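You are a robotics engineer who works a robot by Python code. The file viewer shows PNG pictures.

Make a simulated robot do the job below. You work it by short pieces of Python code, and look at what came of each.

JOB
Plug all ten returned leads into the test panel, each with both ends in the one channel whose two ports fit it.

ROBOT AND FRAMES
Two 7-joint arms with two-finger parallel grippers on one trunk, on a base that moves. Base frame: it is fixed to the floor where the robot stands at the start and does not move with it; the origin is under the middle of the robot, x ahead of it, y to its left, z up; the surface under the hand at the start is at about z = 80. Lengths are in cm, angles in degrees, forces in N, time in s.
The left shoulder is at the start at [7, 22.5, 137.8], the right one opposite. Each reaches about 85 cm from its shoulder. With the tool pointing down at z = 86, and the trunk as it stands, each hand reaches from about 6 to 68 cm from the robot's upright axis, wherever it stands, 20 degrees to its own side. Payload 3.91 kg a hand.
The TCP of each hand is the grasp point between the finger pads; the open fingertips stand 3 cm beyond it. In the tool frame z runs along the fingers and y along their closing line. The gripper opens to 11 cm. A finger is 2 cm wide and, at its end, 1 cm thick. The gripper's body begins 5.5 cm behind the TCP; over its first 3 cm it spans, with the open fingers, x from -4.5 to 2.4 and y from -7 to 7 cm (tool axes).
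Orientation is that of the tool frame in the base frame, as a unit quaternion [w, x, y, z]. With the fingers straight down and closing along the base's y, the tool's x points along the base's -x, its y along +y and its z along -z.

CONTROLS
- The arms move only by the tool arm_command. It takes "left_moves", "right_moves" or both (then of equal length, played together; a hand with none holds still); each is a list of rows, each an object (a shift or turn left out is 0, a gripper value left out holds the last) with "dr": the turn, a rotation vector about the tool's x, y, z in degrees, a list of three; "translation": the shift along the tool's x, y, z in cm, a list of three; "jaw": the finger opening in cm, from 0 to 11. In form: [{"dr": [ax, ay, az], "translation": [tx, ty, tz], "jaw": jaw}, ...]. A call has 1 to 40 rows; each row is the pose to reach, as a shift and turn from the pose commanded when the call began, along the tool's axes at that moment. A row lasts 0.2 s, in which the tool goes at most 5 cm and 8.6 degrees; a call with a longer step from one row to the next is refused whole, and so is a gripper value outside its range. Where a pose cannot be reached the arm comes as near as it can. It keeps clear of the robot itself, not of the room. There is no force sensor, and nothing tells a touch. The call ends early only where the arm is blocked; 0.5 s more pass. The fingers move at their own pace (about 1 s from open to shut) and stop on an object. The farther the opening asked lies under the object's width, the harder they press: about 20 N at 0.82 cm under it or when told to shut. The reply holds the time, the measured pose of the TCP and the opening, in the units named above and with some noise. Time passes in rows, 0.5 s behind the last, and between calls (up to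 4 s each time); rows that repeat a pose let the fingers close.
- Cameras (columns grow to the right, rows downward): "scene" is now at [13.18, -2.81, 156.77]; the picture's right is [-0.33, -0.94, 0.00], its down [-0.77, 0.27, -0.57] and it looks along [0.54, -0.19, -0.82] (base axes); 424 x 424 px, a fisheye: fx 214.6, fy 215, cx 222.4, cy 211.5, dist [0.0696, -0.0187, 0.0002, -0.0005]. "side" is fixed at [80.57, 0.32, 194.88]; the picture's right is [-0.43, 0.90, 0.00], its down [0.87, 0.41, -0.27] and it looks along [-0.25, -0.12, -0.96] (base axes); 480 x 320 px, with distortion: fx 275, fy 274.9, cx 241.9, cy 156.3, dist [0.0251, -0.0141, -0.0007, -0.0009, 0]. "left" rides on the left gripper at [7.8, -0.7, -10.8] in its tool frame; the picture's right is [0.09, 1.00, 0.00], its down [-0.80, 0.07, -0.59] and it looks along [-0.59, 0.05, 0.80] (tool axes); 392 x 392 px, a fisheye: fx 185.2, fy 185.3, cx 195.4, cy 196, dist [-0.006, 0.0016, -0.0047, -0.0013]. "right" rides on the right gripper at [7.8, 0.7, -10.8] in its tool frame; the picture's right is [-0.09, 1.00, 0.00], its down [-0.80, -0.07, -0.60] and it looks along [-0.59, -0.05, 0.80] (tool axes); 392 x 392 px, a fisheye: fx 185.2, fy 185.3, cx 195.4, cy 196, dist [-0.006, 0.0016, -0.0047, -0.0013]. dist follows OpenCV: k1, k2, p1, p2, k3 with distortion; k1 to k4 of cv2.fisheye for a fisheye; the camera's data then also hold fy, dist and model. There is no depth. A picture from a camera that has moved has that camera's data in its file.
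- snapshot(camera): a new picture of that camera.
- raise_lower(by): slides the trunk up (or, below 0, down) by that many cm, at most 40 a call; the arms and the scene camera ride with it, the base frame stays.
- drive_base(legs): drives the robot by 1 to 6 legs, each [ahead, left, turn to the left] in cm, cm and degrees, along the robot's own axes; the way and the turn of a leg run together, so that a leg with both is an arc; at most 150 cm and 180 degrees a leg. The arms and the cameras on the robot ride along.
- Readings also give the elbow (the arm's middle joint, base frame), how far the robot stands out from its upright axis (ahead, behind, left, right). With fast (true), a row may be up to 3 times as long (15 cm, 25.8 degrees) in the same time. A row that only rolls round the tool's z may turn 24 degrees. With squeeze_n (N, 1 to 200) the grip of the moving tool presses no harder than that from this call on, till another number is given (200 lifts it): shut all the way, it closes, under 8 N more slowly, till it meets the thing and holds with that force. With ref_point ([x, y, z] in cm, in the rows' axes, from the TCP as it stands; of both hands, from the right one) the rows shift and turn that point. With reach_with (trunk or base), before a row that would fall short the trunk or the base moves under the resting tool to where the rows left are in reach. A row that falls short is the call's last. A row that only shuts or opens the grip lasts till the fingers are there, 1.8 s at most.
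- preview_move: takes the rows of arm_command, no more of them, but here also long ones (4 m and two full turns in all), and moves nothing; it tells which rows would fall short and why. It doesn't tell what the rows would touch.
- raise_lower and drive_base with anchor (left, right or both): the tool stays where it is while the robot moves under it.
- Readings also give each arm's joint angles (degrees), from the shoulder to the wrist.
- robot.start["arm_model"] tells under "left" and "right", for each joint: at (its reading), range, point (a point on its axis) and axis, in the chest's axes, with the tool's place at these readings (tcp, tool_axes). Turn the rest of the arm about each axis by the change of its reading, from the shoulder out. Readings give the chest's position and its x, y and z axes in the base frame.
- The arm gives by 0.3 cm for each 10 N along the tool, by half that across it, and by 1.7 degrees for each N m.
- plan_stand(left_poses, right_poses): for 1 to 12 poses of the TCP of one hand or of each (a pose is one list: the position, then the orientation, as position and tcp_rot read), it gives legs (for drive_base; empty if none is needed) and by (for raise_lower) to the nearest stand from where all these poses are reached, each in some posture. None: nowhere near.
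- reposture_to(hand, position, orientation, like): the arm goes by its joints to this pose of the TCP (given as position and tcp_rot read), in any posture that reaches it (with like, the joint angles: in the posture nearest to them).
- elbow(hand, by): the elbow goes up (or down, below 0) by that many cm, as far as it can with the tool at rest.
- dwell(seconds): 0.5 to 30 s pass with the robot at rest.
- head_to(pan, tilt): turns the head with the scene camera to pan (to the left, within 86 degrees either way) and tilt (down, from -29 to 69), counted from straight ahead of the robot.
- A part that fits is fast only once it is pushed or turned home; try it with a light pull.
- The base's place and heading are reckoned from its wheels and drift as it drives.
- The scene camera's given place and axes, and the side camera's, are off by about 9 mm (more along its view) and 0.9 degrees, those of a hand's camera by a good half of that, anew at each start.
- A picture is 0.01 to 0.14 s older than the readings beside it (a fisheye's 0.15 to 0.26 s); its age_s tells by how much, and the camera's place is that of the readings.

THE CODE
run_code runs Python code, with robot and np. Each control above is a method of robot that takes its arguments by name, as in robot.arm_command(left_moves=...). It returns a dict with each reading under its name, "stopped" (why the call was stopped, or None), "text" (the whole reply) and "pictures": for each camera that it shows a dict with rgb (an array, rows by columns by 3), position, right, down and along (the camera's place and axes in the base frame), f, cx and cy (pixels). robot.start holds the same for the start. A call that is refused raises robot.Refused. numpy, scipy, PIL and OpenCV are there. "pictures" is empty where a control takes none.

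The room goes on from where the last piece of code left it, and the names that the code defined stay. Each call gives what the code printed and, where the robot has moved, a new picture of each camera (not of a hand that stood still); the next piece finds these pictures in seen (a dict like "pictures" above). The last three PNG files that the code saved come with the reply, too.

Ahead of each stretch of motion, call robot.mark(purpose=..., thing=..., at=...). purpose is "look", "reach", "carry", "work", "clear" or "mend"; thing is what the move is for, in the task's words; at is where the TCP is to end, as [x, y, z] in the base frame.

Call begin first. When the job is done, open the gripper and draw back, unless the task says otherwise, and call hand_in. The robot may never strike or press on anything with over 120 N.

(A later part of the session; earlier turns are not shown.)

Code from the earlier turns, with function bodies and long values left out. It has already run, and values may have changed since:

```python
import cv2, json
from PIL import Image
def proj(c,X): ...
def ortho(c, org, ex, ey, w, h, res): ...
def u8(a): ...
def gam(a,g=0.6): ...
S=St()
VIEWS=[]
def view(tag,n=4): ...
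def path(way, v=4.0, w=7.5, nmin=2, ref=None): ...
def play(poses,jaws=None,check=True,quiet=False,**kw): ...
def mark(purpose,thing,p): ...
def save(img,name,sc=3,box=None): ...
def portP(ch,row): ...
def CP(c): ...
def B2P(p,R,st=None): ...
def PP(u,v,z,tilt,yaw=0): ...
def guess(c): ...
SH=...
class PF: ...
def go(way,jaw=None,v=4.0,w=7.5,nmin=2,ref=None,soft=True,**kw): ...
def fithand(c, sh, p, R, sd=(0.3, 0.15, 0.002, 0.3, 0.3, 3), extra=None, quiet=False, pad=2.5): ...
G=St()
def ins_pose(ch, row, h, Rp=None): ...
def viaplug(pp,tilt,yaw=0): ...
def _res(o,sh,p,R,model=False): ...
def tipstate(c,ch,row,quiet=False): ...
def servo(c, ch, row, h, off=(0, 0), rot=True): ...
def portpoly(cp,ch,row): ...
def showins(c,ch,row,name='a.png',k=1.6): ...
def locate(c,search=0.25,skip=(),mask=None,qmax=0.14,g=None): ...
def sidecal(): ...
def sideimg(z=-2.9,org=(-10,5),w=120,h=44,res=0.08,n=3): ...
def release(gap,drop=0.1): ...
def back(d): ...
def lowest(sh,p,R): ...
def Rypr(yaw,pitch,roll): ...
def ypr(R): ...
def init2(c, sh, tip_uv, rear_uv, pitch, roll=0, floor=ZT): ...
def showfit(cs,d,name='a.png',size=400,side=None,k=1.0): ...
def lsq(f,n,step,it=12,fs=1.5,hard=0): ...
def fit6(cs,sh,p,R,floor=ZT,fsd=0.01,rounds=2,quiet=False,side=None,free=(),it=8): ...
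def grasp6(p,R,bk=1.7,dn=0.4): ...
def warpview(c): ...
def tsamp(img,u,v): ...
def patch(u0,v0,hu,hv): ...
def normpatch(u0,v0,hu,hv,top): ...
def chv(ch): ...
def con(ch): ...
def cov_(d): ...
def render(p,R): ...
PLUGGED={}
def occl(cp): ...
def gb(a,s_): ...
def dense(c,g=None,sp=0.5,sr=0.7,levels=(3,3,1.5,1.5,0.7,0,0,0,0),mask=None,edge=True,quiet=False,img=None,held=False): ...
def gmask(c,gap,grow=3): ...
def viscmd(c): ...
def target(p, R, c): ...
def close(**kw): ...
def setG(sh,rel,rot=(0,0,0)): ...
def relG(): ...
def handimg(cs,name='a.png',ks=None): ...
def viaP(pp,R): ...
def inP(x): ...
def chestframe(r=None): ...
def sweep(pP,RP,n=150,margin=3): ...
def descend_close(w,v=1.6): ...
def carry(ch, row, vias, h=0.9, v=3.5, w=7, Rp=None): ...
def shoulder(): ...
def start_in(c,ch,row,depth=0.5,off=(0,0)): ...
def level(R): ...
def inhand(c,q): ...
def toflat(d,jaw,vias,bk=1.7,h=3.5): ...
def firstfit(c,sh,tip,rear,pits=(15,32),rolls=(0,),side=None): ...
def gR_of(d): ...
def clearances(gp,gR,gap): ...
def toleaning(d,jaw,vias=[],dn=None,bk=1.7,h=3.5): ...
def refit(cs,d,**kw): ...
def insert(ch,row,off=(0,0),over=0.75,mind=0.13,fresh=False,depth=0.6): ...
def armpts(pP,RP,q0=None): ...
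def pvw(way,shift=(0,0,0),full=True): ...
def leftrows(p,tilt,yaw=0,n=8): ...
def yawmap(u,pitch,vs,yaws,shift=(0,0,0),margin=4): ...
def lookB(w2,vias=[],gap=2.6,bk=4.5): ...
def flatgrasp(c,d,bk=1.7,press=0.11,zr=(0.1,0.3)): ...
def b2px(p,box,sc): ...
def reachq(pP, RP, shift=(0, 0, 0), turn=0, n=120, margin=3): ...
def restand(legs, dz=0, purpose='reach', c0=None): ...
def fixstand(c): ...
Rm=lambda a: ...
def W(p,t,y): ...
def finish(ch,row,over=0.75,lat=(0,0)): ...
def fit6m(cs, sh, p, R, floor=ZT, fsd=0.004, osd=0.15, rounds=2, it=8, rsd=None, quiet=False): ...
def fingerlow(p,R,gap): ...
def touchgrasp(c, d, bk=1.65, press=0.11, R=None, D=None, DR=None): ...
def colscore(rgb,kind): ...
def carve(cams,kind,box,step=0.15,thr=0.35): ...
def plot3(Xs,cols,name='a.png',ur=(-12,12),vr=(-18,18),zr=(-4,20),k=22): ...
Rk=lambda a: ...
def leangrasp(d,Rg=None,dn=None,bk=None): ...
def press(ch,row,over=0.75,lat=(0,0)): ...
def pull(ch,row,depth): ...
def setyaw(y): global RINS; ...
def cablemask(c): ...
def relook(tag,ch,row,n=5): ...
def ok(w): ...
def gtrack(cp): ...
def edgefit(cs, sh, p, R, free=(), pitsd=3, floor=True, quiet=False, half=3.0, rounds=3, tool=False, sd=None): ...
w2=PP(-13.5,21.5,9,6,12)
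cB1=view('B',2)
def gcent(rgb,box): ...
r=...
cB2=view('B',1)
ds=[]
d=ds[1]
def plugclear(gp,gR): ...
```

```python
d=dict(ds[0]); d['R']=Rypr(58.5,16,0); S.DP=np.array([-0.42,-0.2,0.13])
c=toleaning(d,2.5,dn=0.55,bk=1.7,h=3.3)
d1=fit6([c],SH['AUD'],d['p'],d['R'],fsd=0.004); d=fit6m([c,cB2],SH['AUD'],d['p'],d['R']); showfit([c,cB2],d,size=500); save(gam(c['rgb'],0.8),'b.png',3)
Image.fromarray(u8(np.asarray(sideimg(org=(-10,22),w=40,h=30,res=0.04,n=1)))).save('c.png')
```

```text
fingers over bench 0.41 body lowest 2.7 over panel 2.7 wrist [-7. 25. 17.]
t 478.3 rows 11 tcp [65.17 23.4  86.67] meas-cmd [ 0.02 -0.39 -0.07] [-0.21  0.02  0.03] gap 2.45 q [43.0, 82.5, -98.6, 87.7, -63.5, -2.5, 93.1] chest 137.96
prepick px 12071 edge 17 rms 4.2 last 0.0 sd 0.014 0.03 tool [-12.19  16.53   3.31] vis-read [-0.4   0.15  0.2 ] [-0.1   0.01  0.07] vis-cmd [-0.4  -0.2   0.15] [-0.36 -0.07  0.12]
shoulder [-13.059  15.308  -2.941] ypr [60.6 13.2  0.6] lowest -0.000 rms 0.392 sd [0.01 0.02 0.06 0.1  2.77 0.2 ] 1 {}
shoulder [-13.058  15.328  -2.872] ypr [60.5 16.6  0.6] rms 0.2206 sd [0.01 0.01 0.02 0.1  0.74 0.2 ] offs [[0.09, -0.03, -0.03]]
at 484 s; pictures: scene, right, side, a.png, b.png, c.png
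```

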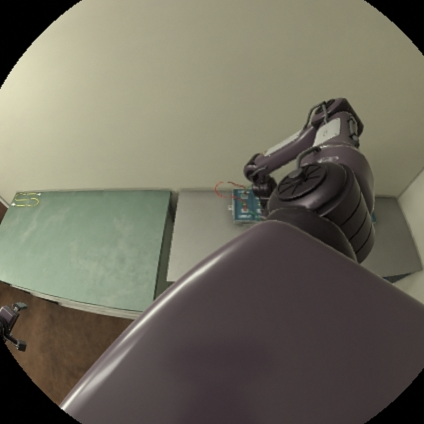

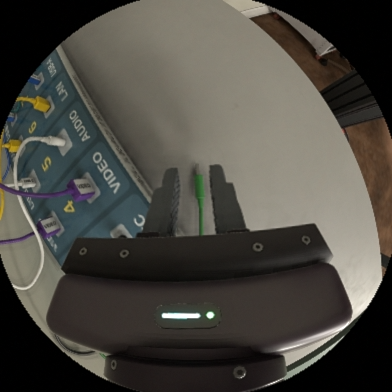

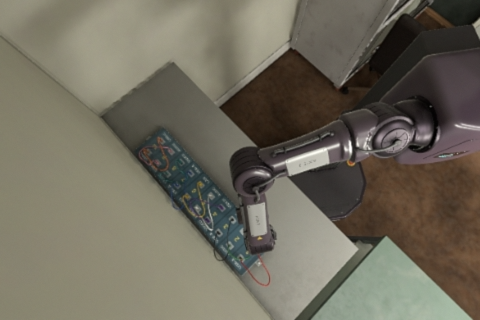

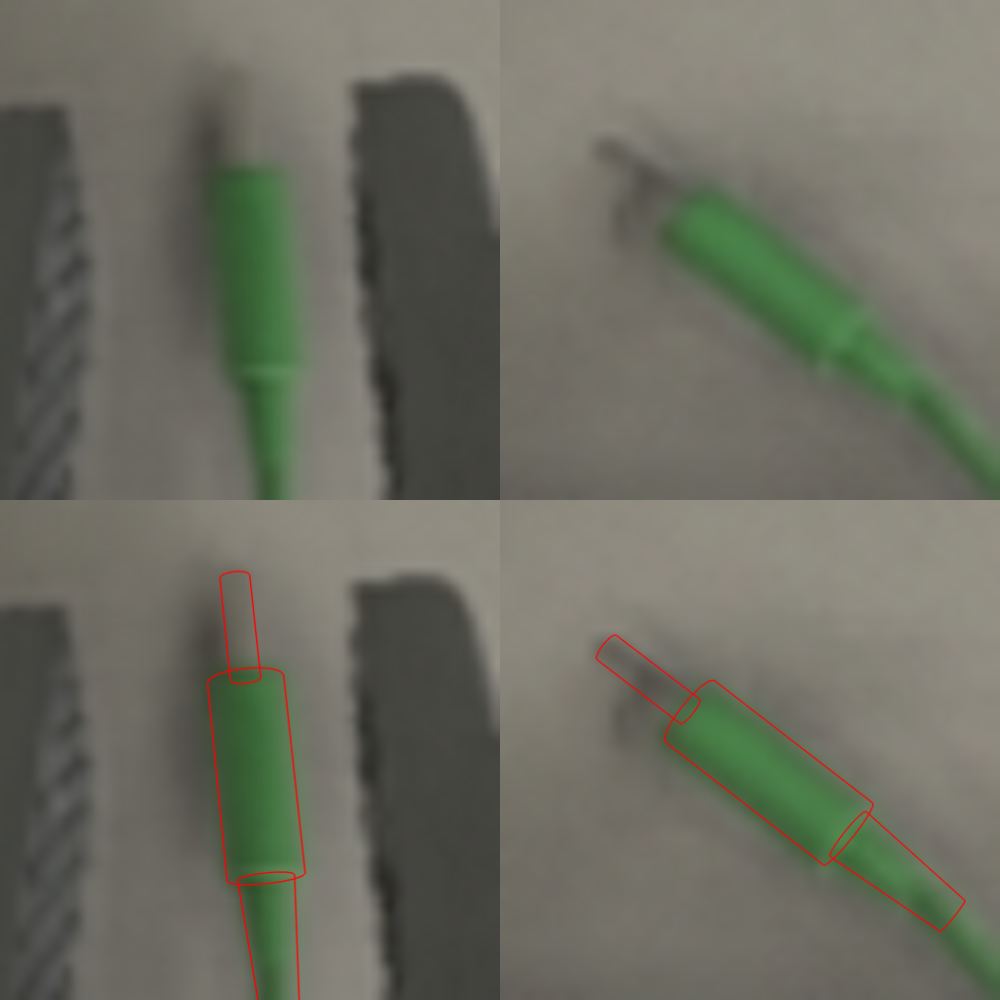

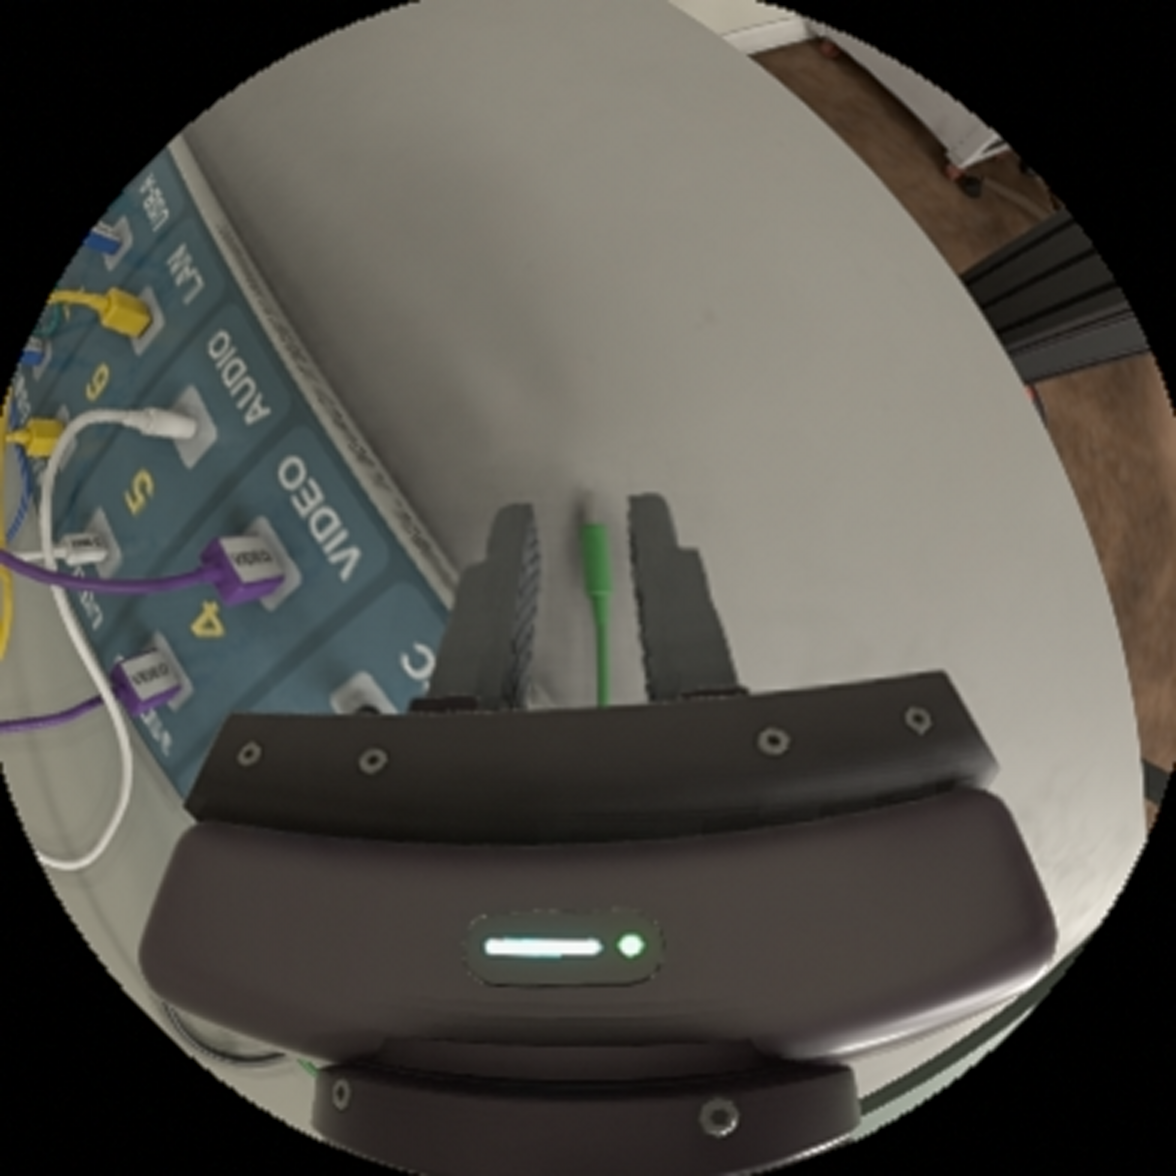

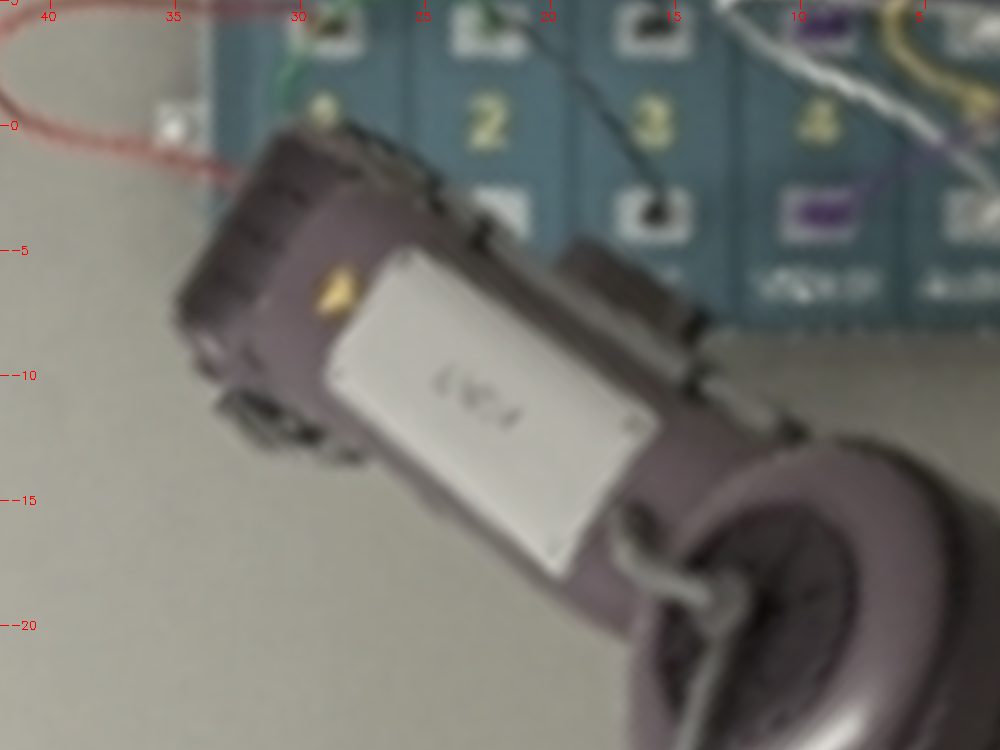

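```python
d['R']=Rypr(60.5,16.2,0); S.DP=np.array([-0.38,-0.2,0.13]); S.DRP=np.array([-0.35,-0.1,0.08])
gp,gR=grasp6(d['p'],d['R'],1.7,0.58); clearances(gp,gR,2.5); print(plugclear(gp,gR))
cg=leangrasp(d,dn=0.58,bk=1.7)
```

```text
fingers over bench 0.45 body lowest 2.8 over panel 2.8 wrist [-7. 25. 17.]
[(1, np.float64(6.7), np.float64(5.7)), (3, np.float64(2.3), np.float64(1.0)), (4, np.float64(6.4), np.float64(5.5))]
t 486.3 rows 6 tcp [65.46 24.32 83.53] meas-cmd [ 0.03 -0.33 -0.08] [-0.22 -0.27 -0.06] gap 0.73 q [40.8, 76.7, -99.3, 81.7, -60.4, -2.5, 91.8] chest 137.96
grip px 13251 edge 10 rms 4.1 last 0.0 sd 0.012 0.03 tool [-11.92  17.34   0.08] vis-read [-0.45  0.11  0.16] [-0.2   0.14 -0.02] vis-cmd [-0.41 -0.25  0.06] [-0.52 -0.2  -0.11]
rel C1 [1.623 0.002 0.629] tip [2.883 0.005 0.627] [-0.   0.1  0.1]
in hand: change [-0.004 -0.135 -0.    -0.     0.    -1.031] rms 0.50 shoulder in tool [0.589 0.13  3.7  ]
(array([ 1.619, -0.13 ,  0.629]), array([-0. ,  0.1, -1. ]))
at 486 s; pictures: scene, right, side, a.png
```

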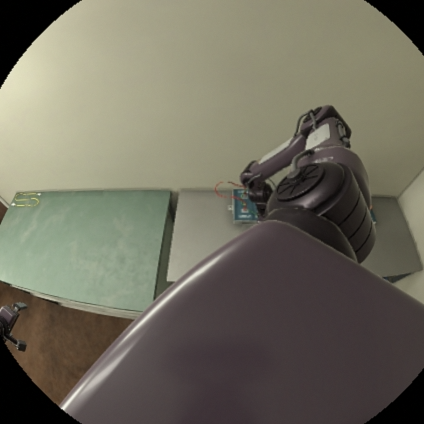

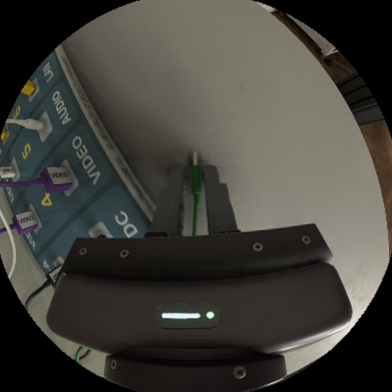

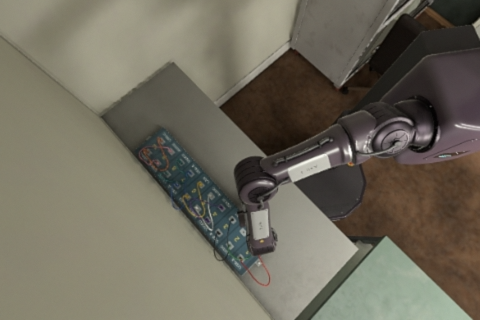

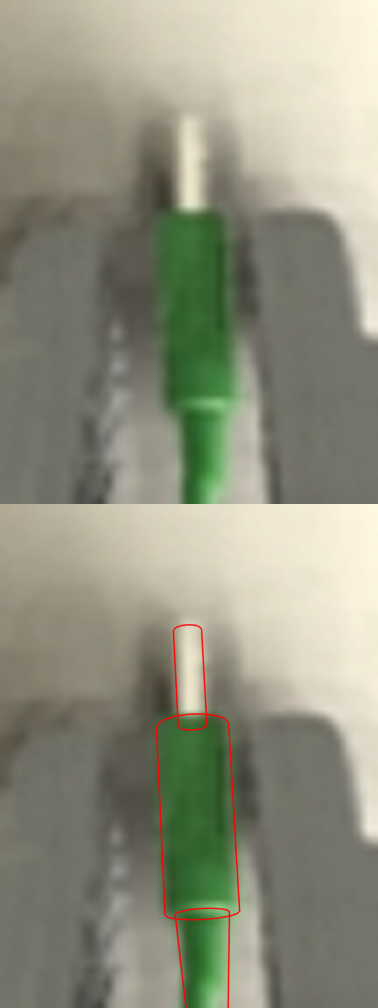

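```python
setG(SH['AUD'],[1.62,0.008,0.629],(0,0.1,0)); S.DI=np.array([-0.45,-0.3,0.17])
c=carry(2,0,[(shoulder()+[-0.6,0.3,3.6],0.15),([-10.5,21,4.4],0.72)]); showins(c,2,0)
Image.fromarray(u8(np.asarray(sideimg(org=(-10,30),w=66,h=44,res=0.055,n=1)))).save('c.png'); save(gam(c['rgb'],0.8),'b.png',2)
```

```text
t 489.7 rows 15 tcp [71.71 29.36 88.55] meas-cmd [ 0.08 -0.39 -0.06] [-0.09  0.07  0.28] gap 0.81 q [33.9, 88.1, -117.8, 107.6, 31.2, -53.1, 125.3] chest 137.93
t 490.2 meas-cmd [ 0.06 -0.35 -0.04] [-0.11  0.17  0.27] gap 0.81 [33.9, 88.1, -117.7, 107.6, 31.1, -53.1, 125.3]
preins px 10715 edge 1 rms 5.2 last 0.008 sd 0.017 0.06 tool [-5.78 22.47  5.16] vis-read [-0.47  0.06  0.19] [-0.23 -0.07 -0.16] vis-cmd [-0.43 -0.26  0.14] [-0.36  0.04  0.08]
  tip-port [-0.003  0.066  0.855] turn [-0.06  0.29  0.23]
at 490 s; pictures: scene, right, side, a.png, c.png, b.png
```

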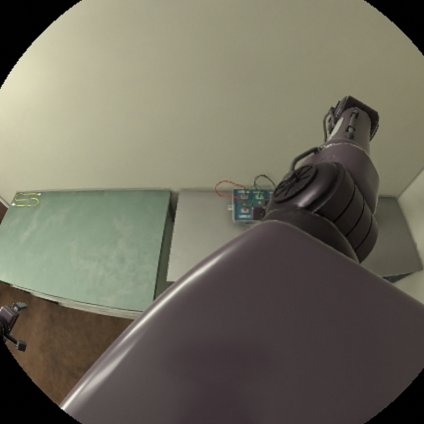

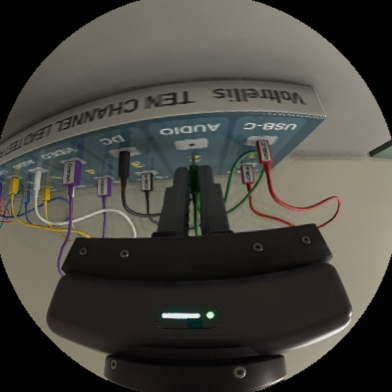

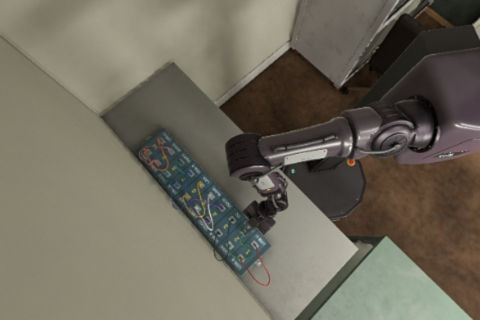

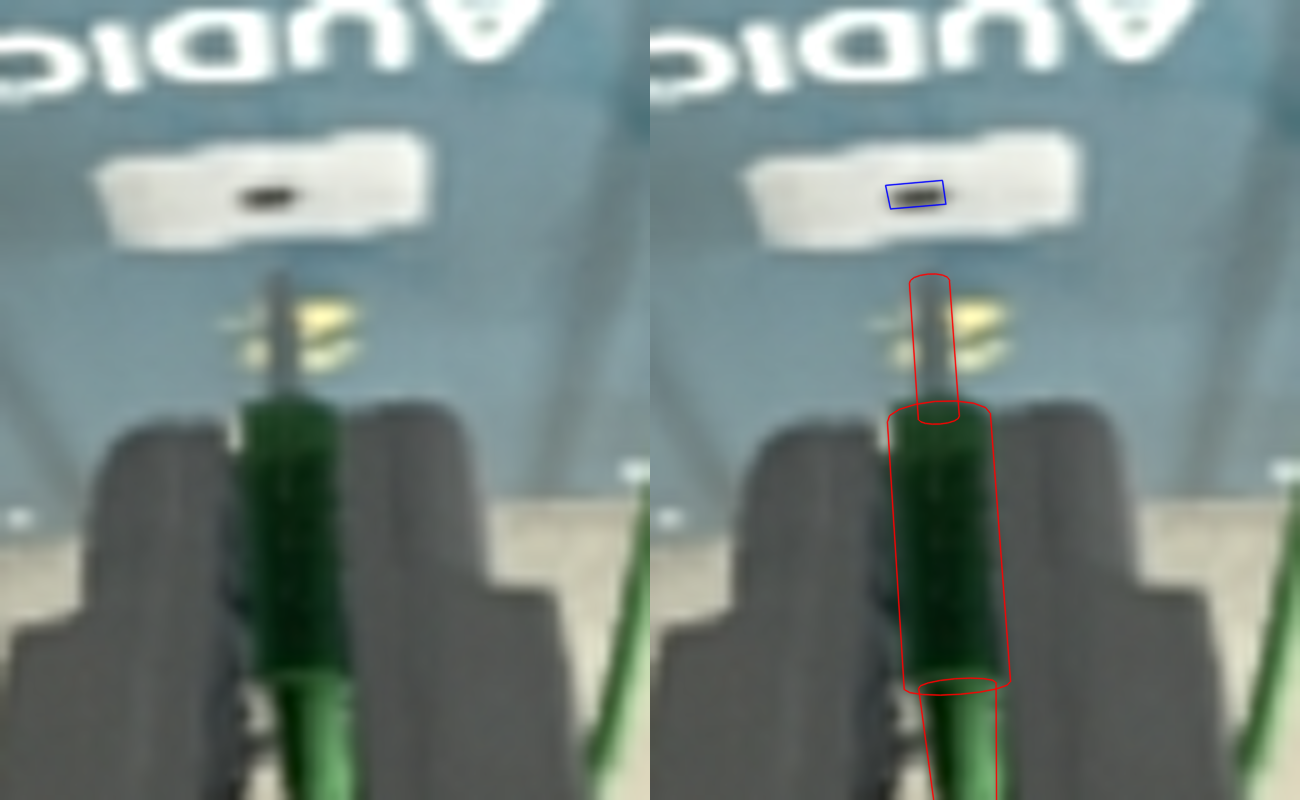

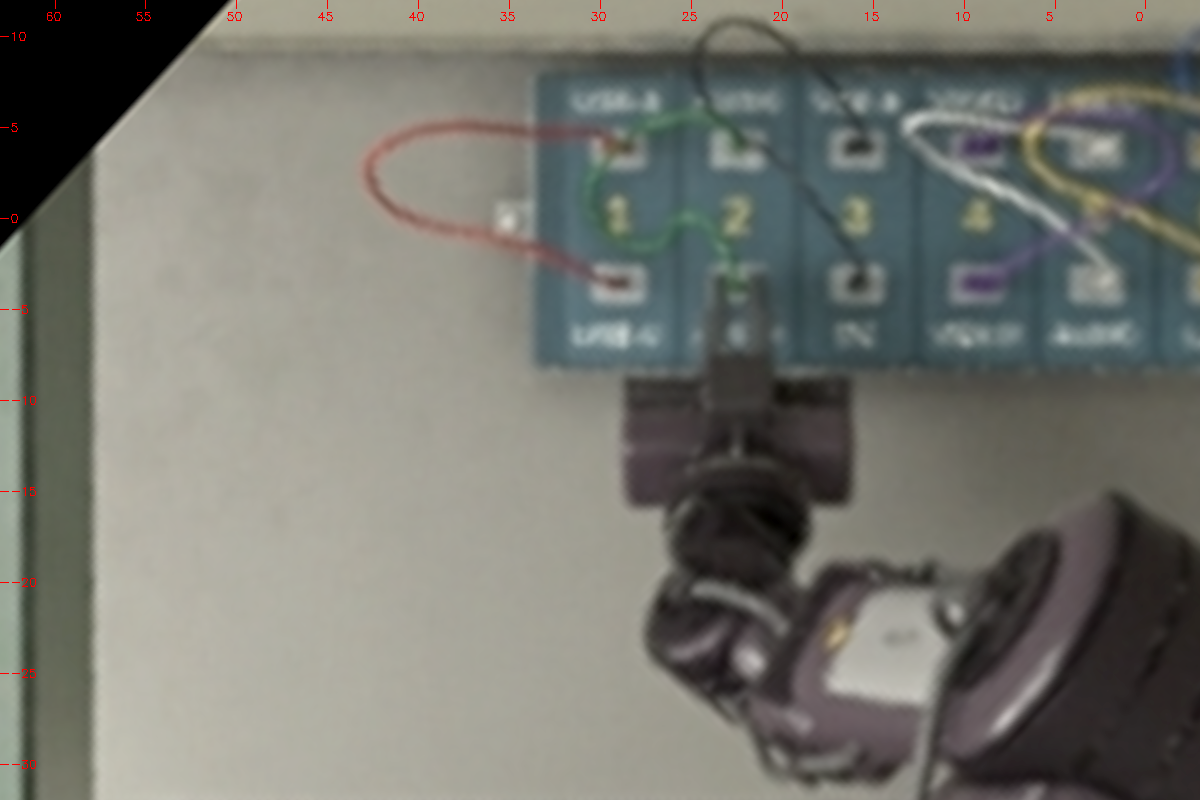

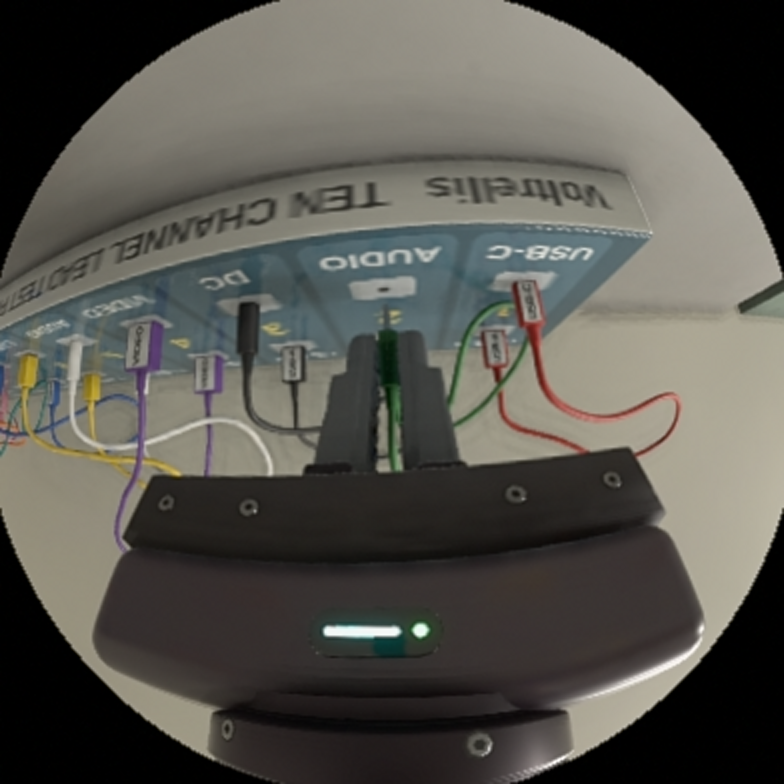

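```python
G.p,G.R=fithand(c,G.sh,G.p,G.R,sd=(0.3,0.004,0.002,0.01,0.01,0.05)); print(relG()); tipstate(c,2,0)
print(insert(2,0,mind=0.1))
```

```text
in hand: change [ 0.037  0.008  0.    -0.     0.    -0.072] rms 0.95 shoulder in tool [ 0.617 -0.016  3.727]
(array([1.657, 0.016, 0.629]), array([-0. ,  0.1, -0.1]))
  tip-port [-0.003  0.06   0.817] turn [0.02 0.29 0.23]
t 491.5 rows 6 tcp [71.62 29.36 87.34] meas-cmd [ 0.01 -0.36  0.16] [-0.01 -0.19 -0.02] gap 0.81 q [33.0, 85.2, -118.0, 104.9, 32.0, -54.1, 126.8] chest 138.05
in px 9108 edge 1 rms 5.1 last 0.007 sd 0.017 0.06 tool [-5.82 22.45  4.04] vis-read [-0.48  0.13  0.3 ] [-0.31  0.08 -0.19] vis-cmd [-0.46 -0.24  0.44] [-0.34 -0.16 -0.25]
  tip-port [-0.011  0.023 -0.285] turn [ 0.02 -0.21 -0.32]
t 492.9 rows 6 tcp [71.6  29.39 86.42] meas-cmd [-0.08 -0.33  0.62] [-0.15 -1.06 -0.22] gap 0.81 q [32.4, 83.3, -117.7, 102.6, 31.1, -54.3, 128.4] chest 137.96
home px 7368 edge 1 rms 4.9 last 0.006 sd 0.023 0.08 tool [-5.8  22.47  3.04] vis-read [-0.42  0.06  0.15] [-0.22  0.01 -0.38] vis-cmd [-0.51 -0.23  0.83] [-0.41 -1.17 -0.59]
  tip-port [ 0.033  0.02  -1.272] turn [-0.05 -0.52 -0.67]
t 493.8 rows 3 tcp [71.64 29.38 86.44] meas-cmd [ 0.02 -0.34 -0.24] [-0.26  0.03 -0.1 ] gap 0.81 q [32.3, 83.9, -117.6, 103.4, 31.2, -54.1, 127.9] chest 138.0
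pull px 7648 edge 1 rms 5.0 last 0.005 sd 0.022 0.07 tool [-5.76 22.47  3.07] vis-read [-0.42  0.14  0.22] [-0.2   0.29 -0.12] vis-cmd [-0.39 -0.23 -0.02] [-0.46  0.29 -0.24]
  tip-port [ 0.018  0.026 -1.273] turn [-0.1   0.24 -0.32]
depth 1.272 -> 1.273
True
at 494 s; pictures: scene, right, side, a.png
```

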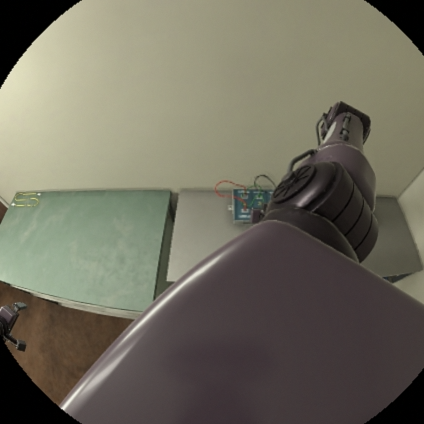

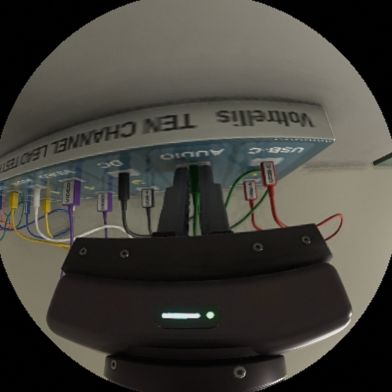

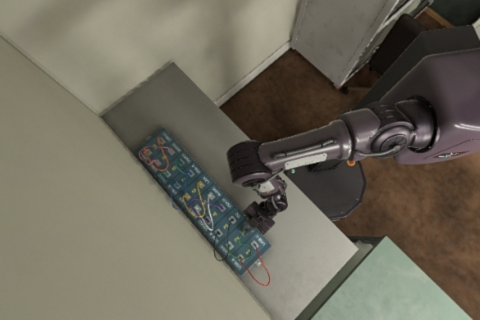

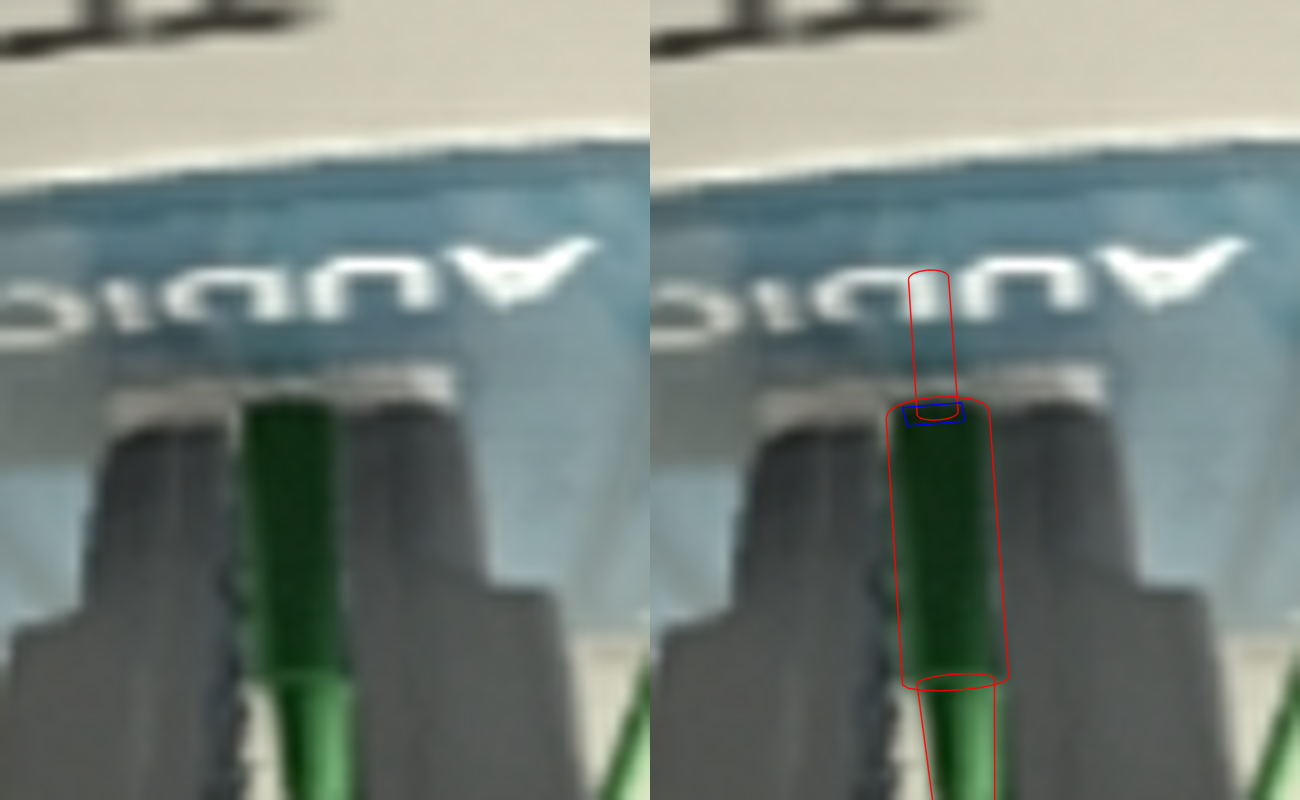

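```python
print(len(PLUGGED),sorted(PLUGGED))
for (u,v,z,t,y) in((-22,2,12,28,0),(-22,2,12,20,0),(-22,2,10,28,5),(-20,4,12,28,5),(-24,0,12,20,0)):
    wy=[back(5),PP((u-9)/2-2,16,10.5,(45+t)/2,y/2),PP(u,v,z,t,y)]; print((u,v,z,t,y),pvw(wy),reachq(*B2P(*wy[-1]),n=50))
```

```text
20 [(1, 0), (1, 1), (2, 0), (2, 1), (3, 0), (3, 1), (4, 0), (4, 1), (5, 0), (5, 1), (6, 0), (6, 1), (7, 0), (7, 1), (8, 0), (8, 1), (9, 0), (9, 1), (10, 0), (10, 1)]
(-22, 2, 12, 28, 0) every row is in reach (17, [-5, 97, -127, 116, 67, -29, 121])
(-22, 2, 12, 20, 0) every row is in reach (27, [-28, 102, -102, 117, 56, -24, 130])
(-22, 2, 10, 28, 5) every row is in reach (16, [-5, 92, -126, 111, 68, -29, 118])
(-20, 4, 12, 28, 5) every row is in reach (22, [-5, 100, -121, 117, 62, -27, 118])
(-24, 0, 12, 20, 0) every row is in reach (24, [-13, 99, -120, 115, 60, -22, 127])
at 494 s; pictures: scene, side
```

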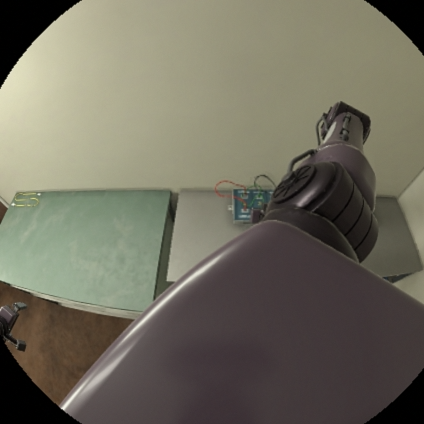

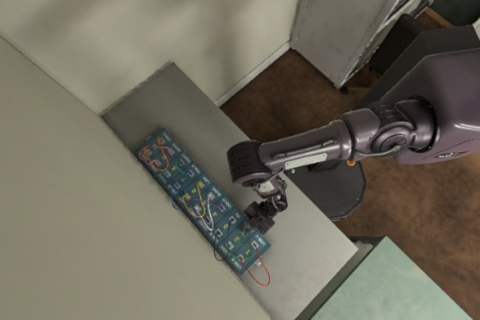

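```python
for (u,v,z,t,y) in((-21,-2,13,42,0),(-20,-2,12,40,0),(-19,-2,12,40,0),(-20,-2,12,35,0),(-22,2,12,28,0)):
    wy=[back(5),PP(-16,15,10,(45+t)/2,y/2),PP(u,v,z,t,y)]; o=ok(wy); q=reachq(*B2P(*wy[-1]),n=50); print((u,v,z,t,y),o,q)
    if o and q and q[0]>=10: break
release(2.4); wy[0]=back(5); mark('clear',S.thing,wy[-1][0])
ps=path(wy); play(ps+[ps[-1]],[2.4]*3+[8.0]*(len(ps)-2))
cF=view('final',10); dense(cF,guess(cF),sr=1.5); save(gam(cF['rgb'],0.75),'b.png',4,box=(0,60,392,260))
Image.fromarray(u8(np.asarray(sideimg(z=0,org=(-4,4),w=90,h=34,res=0.055,n=8)))).save('a.png')
```

```text
(-21, -2, 13, 42, 0) False None
(-20, -2, 12, 40, 0) True None
(-19, -2, 12, 40, 0) True None
(-20, -2, 12, 35, 0) True (6, [-52, 89, -86, 105, 78, -33, 123])
(-22, 2, 12, 28, 0) True (17, [-4, 97, -127, 116, 67, -29, 120])
t 494.7 rows 2 tcp [71.59 29.33 86.47] meas-cmd [-0.02 -0.39 -0.11] [-0.19 -0.11 -0.22] gap 2.4 q [32.1, 83.7, -117.6, 103.3, 31.6, -54.2, 127.7] chest 137.89
t 497.1 rows 11 tcp [54.86  8.97 95.46] meas-cmd [ 0.03 -0.17 -0.12] [-0.19 -0.11 -0.14] gap 7.99 q [-4.5, 96.2, -127.9, 115.5, 68.0, -29.1, 120.5] chest 137.76
final px 4342 edge 2 rms 5.2 last 0.012 sd 0.069 0.13 tool [-22.25   2.38  12.16] vis-read [-0.28  0.64  0.23] [-0.3  -0.27 -0.13] vis-cmd [-0.25  0.38  0.16] [-0.51 -0.39 -0.27]
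at 497 s; pictures: scene, right, side, b.png, a.png
```

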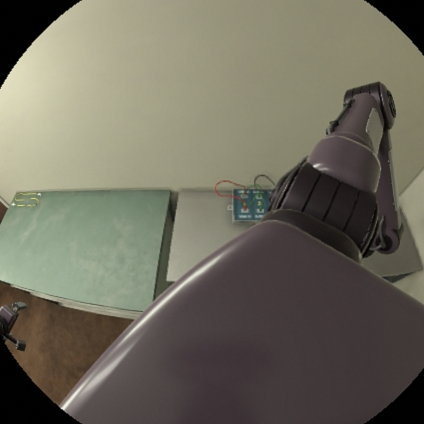

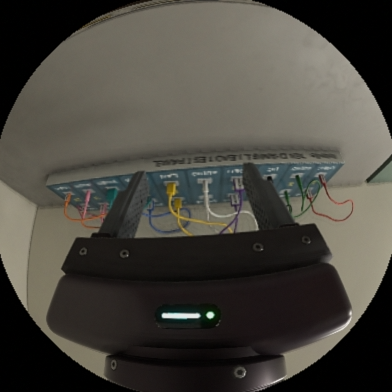

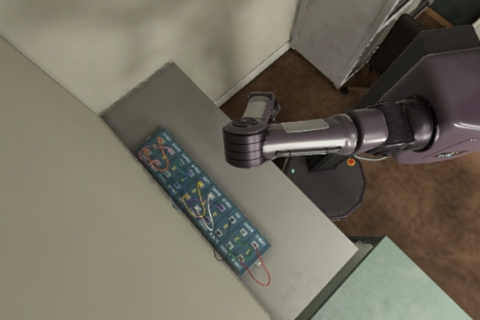

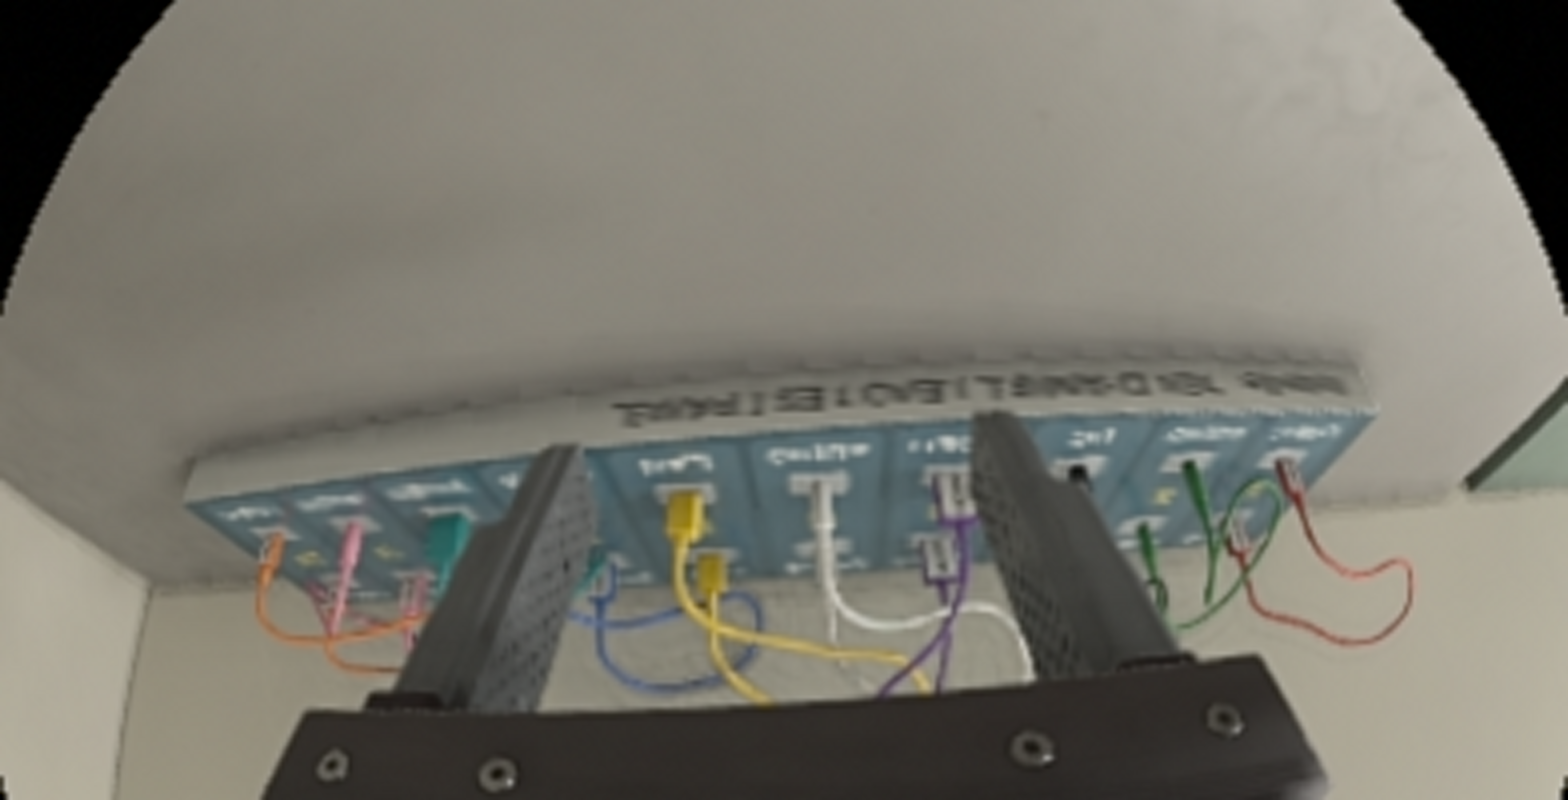

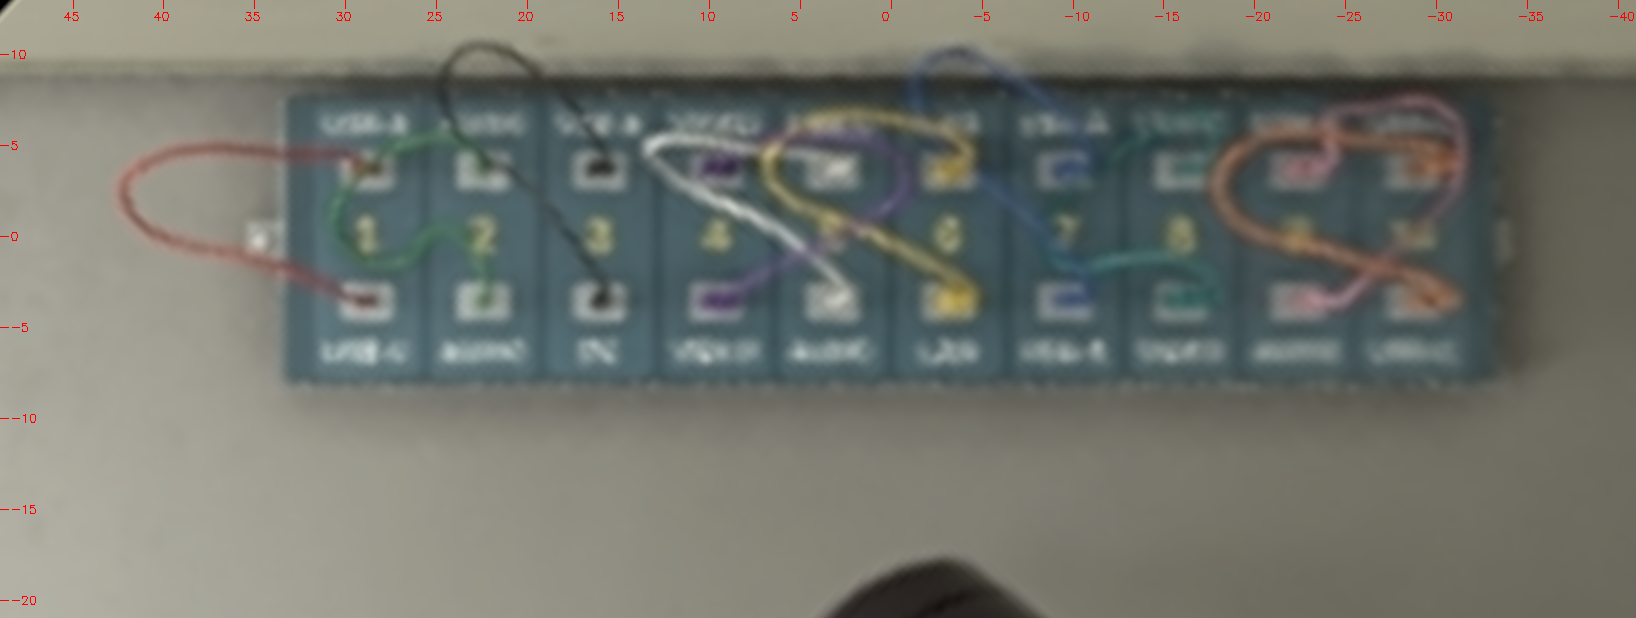

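```python
kinds={1:('USBC','USBA'),2:('AUD','AUD'),3:('DC','USBA'),4:('VID','VID'),5:('AUD','USBC'),6:('LAN','LAN'),7:('USBA','USBA'),8:('VID','USBC'),9:('AUD','USBA'),10:('USBC','USBC')}
tiles={0:[],1:[]}
for ch in range(1,11):
    for row in (0,1):
        p=portP(ch,row); best=None
        for v_ in VIEWS[::-1]:
            if 'cp' not in v_: continue
            cp=CP(v_); X=p+np.outer([0,1.2,2.4],[0,0,1]); uv=proj(cp,X); dist=np.linalg.norm(p-cp['position'])
            if (np.linalg.norm(uv-[195,196],axis=1)>200).any() or uv.min()<14 or uv.max()>378: continue
            m=gmask(v_,v_['gap'],1); ii=np.round(uv).astype(int)
            if m[ii[:,1],ii[:,0]].any(): continue
            if dist<(30 if (ch,row)!=(2,0) and (ch,row)!=(2,1) else 48): best=v_; break
        cp=CP(best); o_=p+[0,0,1.6]; dv=cp['position']-p; dv[2]=0; dv/=np.linalg.norm(dv); ex=np.cross([0,0,1.],dv)
        im=u8(gam(ortho(cp,o_,ex,[0,0,-1.],3.6,6,0.022),0.7)).copy()
        y0=int((1.6+3)/0.022); cv2.line(im,(0,y0),(22,y0),(255,0,0),1); cv2.line(im,(im.shape[1]-22,y0),(im.shape[1],y0),(255,0,0),1)
        cv2.putText(im,'%d%s #%d'%(ch,'fb'[row],best['i']),(3,14),0,0.45,(255,0,0),1); tiles[row].append(im)
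Image.fromarray(np.vstack([np.hstack(tiles[1]),np.hstack(tiles[0])])).save('a.png'); print(len(VIEWS),PLUGGED)
```

```text
178 {(7, 1): 'blue', (7, 0): 'blue', (9, 1): 'the pink USB-A to audio lead', (9, 0): 'the pink USB-A to audio lead', (4, 1): 'the purple VIDEO lead', (4, 0): 'the purple VIDEO lead', (5, 1): 'the white USB-C to audio lead', (5, 0): 'the white USB-C to audio lead', (10, 1): 'orange USB-C to USB-C lead', (8, 1): 'teal USB-C to VIDEO lead', (8, 0): 'teal USB-C to VIDEO lead', (10, 0): 'orange USB-C to USB-C lead', (6, 1): 'yellow LAN to LAN lead', (6, 0): 'yellow LAN to LAN lead', (1, 1): 'red USB-A to USB-C lead', (1, 0): 'red USB-A to USB-C lead', (3, 1): 'black lead, USB-A plug', (3, 0): 'black lead, DC plug', (2, 1): 'green lead, first audio plug', (2, 0): 'green lead, second audio plug'}
at 497 s; pictures: a.png
```

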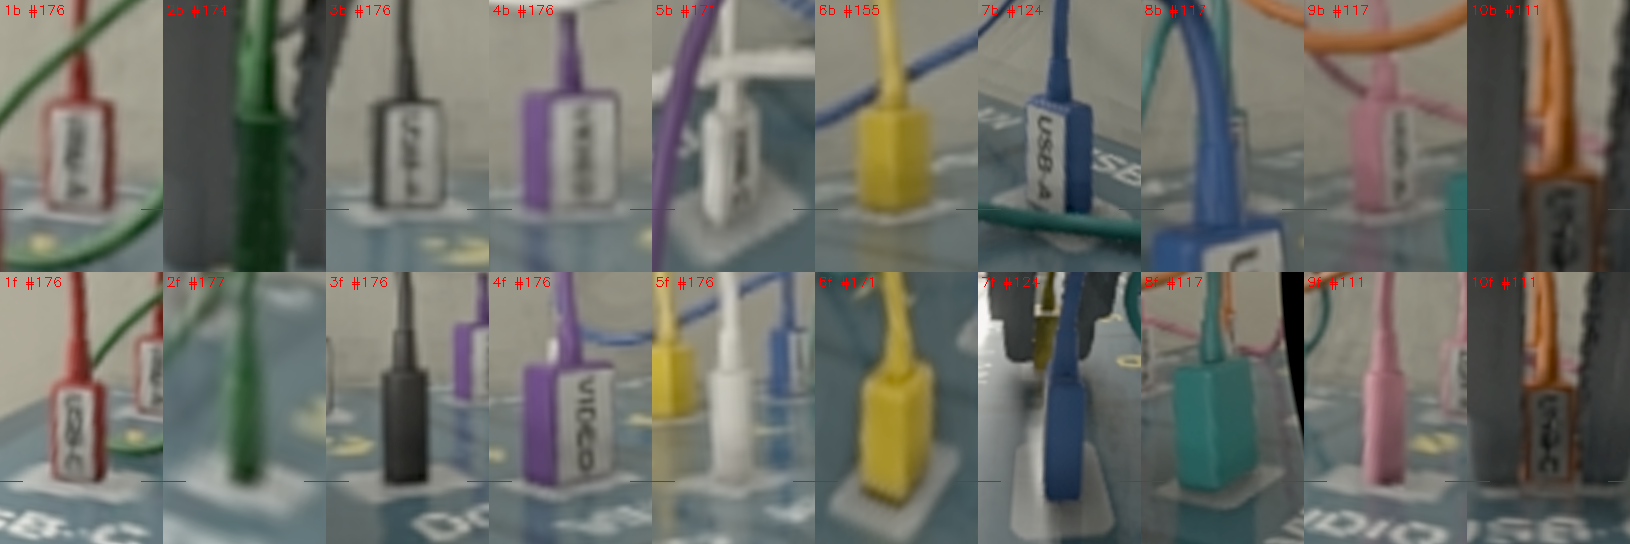

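```python
rows_=[]
for (ch,row,i0) in((2,1,166),(8,1,95),(10,1,95)):
    p=portP(ch,row); ts=[]
    cand=[]
    for v_ in VIEWS[i0:][::-1]:
        if 'cp' not in v_: continue
        cp=CP(v_); X=p+np.outer([0,1.2,2.4],[0,0,1]); uv=proj(cp,X); dist=np.linalg.norm(p-cp['position'])
        if (np.linalg.norm(uv-[195,196],axis=1)>200).any() or uv.min()<8 or uv.max()>384 or dist>55: continue
        m=gmask(v_,v_['gap'],1); ii=np.round(uv).astype(int)
        if m[ii[:,1],ii[:,0]].any(): continue
        if cand and np.linalg.norm(cp['position']-CP(cand[-1])['position'])<4: continue
        cand.append(v_)
    for best in cand[:10]:
        cp=CP(best); dv=cp['position']-p; dv[2]=0; dv/=np.linalg.norm(dv); ex=np.cross([0,0,1.],dv)
        im=u8(gam(ortho(cp,p+[0,0,1.6],ex,[0,0,-1.],3.6,6,0.022),0.7)).copy(); y0=int(4.6/0.022)
        cv2.line(im,(0,y0),(22,y0),(255,0,0),1); cv2.line(im,(im.shape[1]-22,y0),(im.shape[1],y0),(255,0,0),1); cv2.putText(im,'%db #%d'%(ch,best['i']),(3,14),0,0.45,(255,0,0),1); ts.append(im)
    rows_.append(np.hstack(ts+[np.zeros_like(ts[0])]*(10-len(ts))))
Image.fromarray(np.vstack(rows_)).save('a.png')
```

```text
at 497 s; pictures: a.png
```

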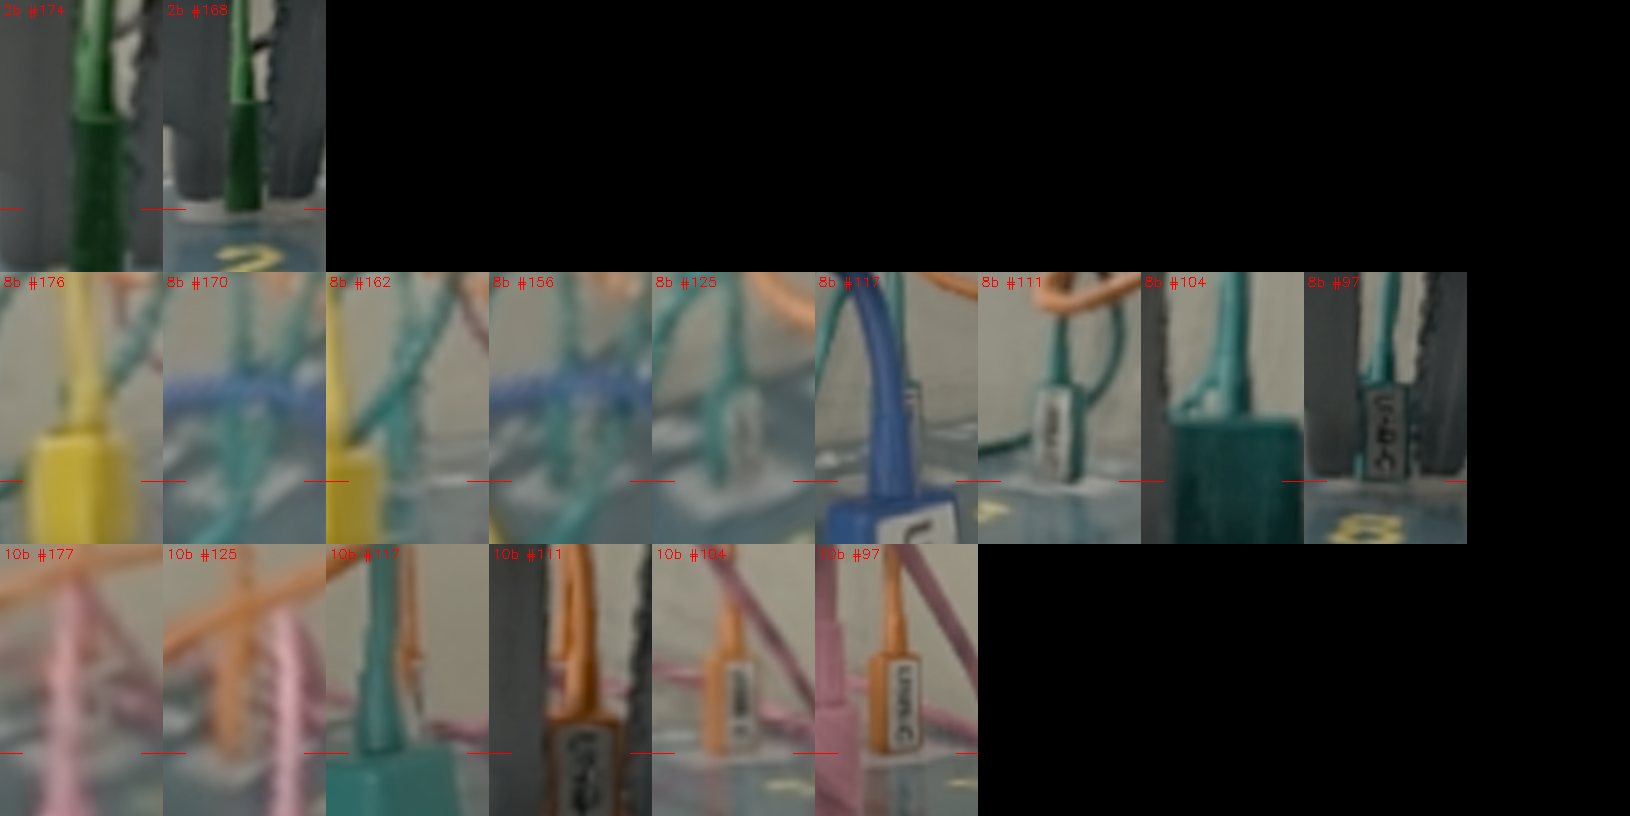

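Request:
hand_in()

```text
Handed in.
```

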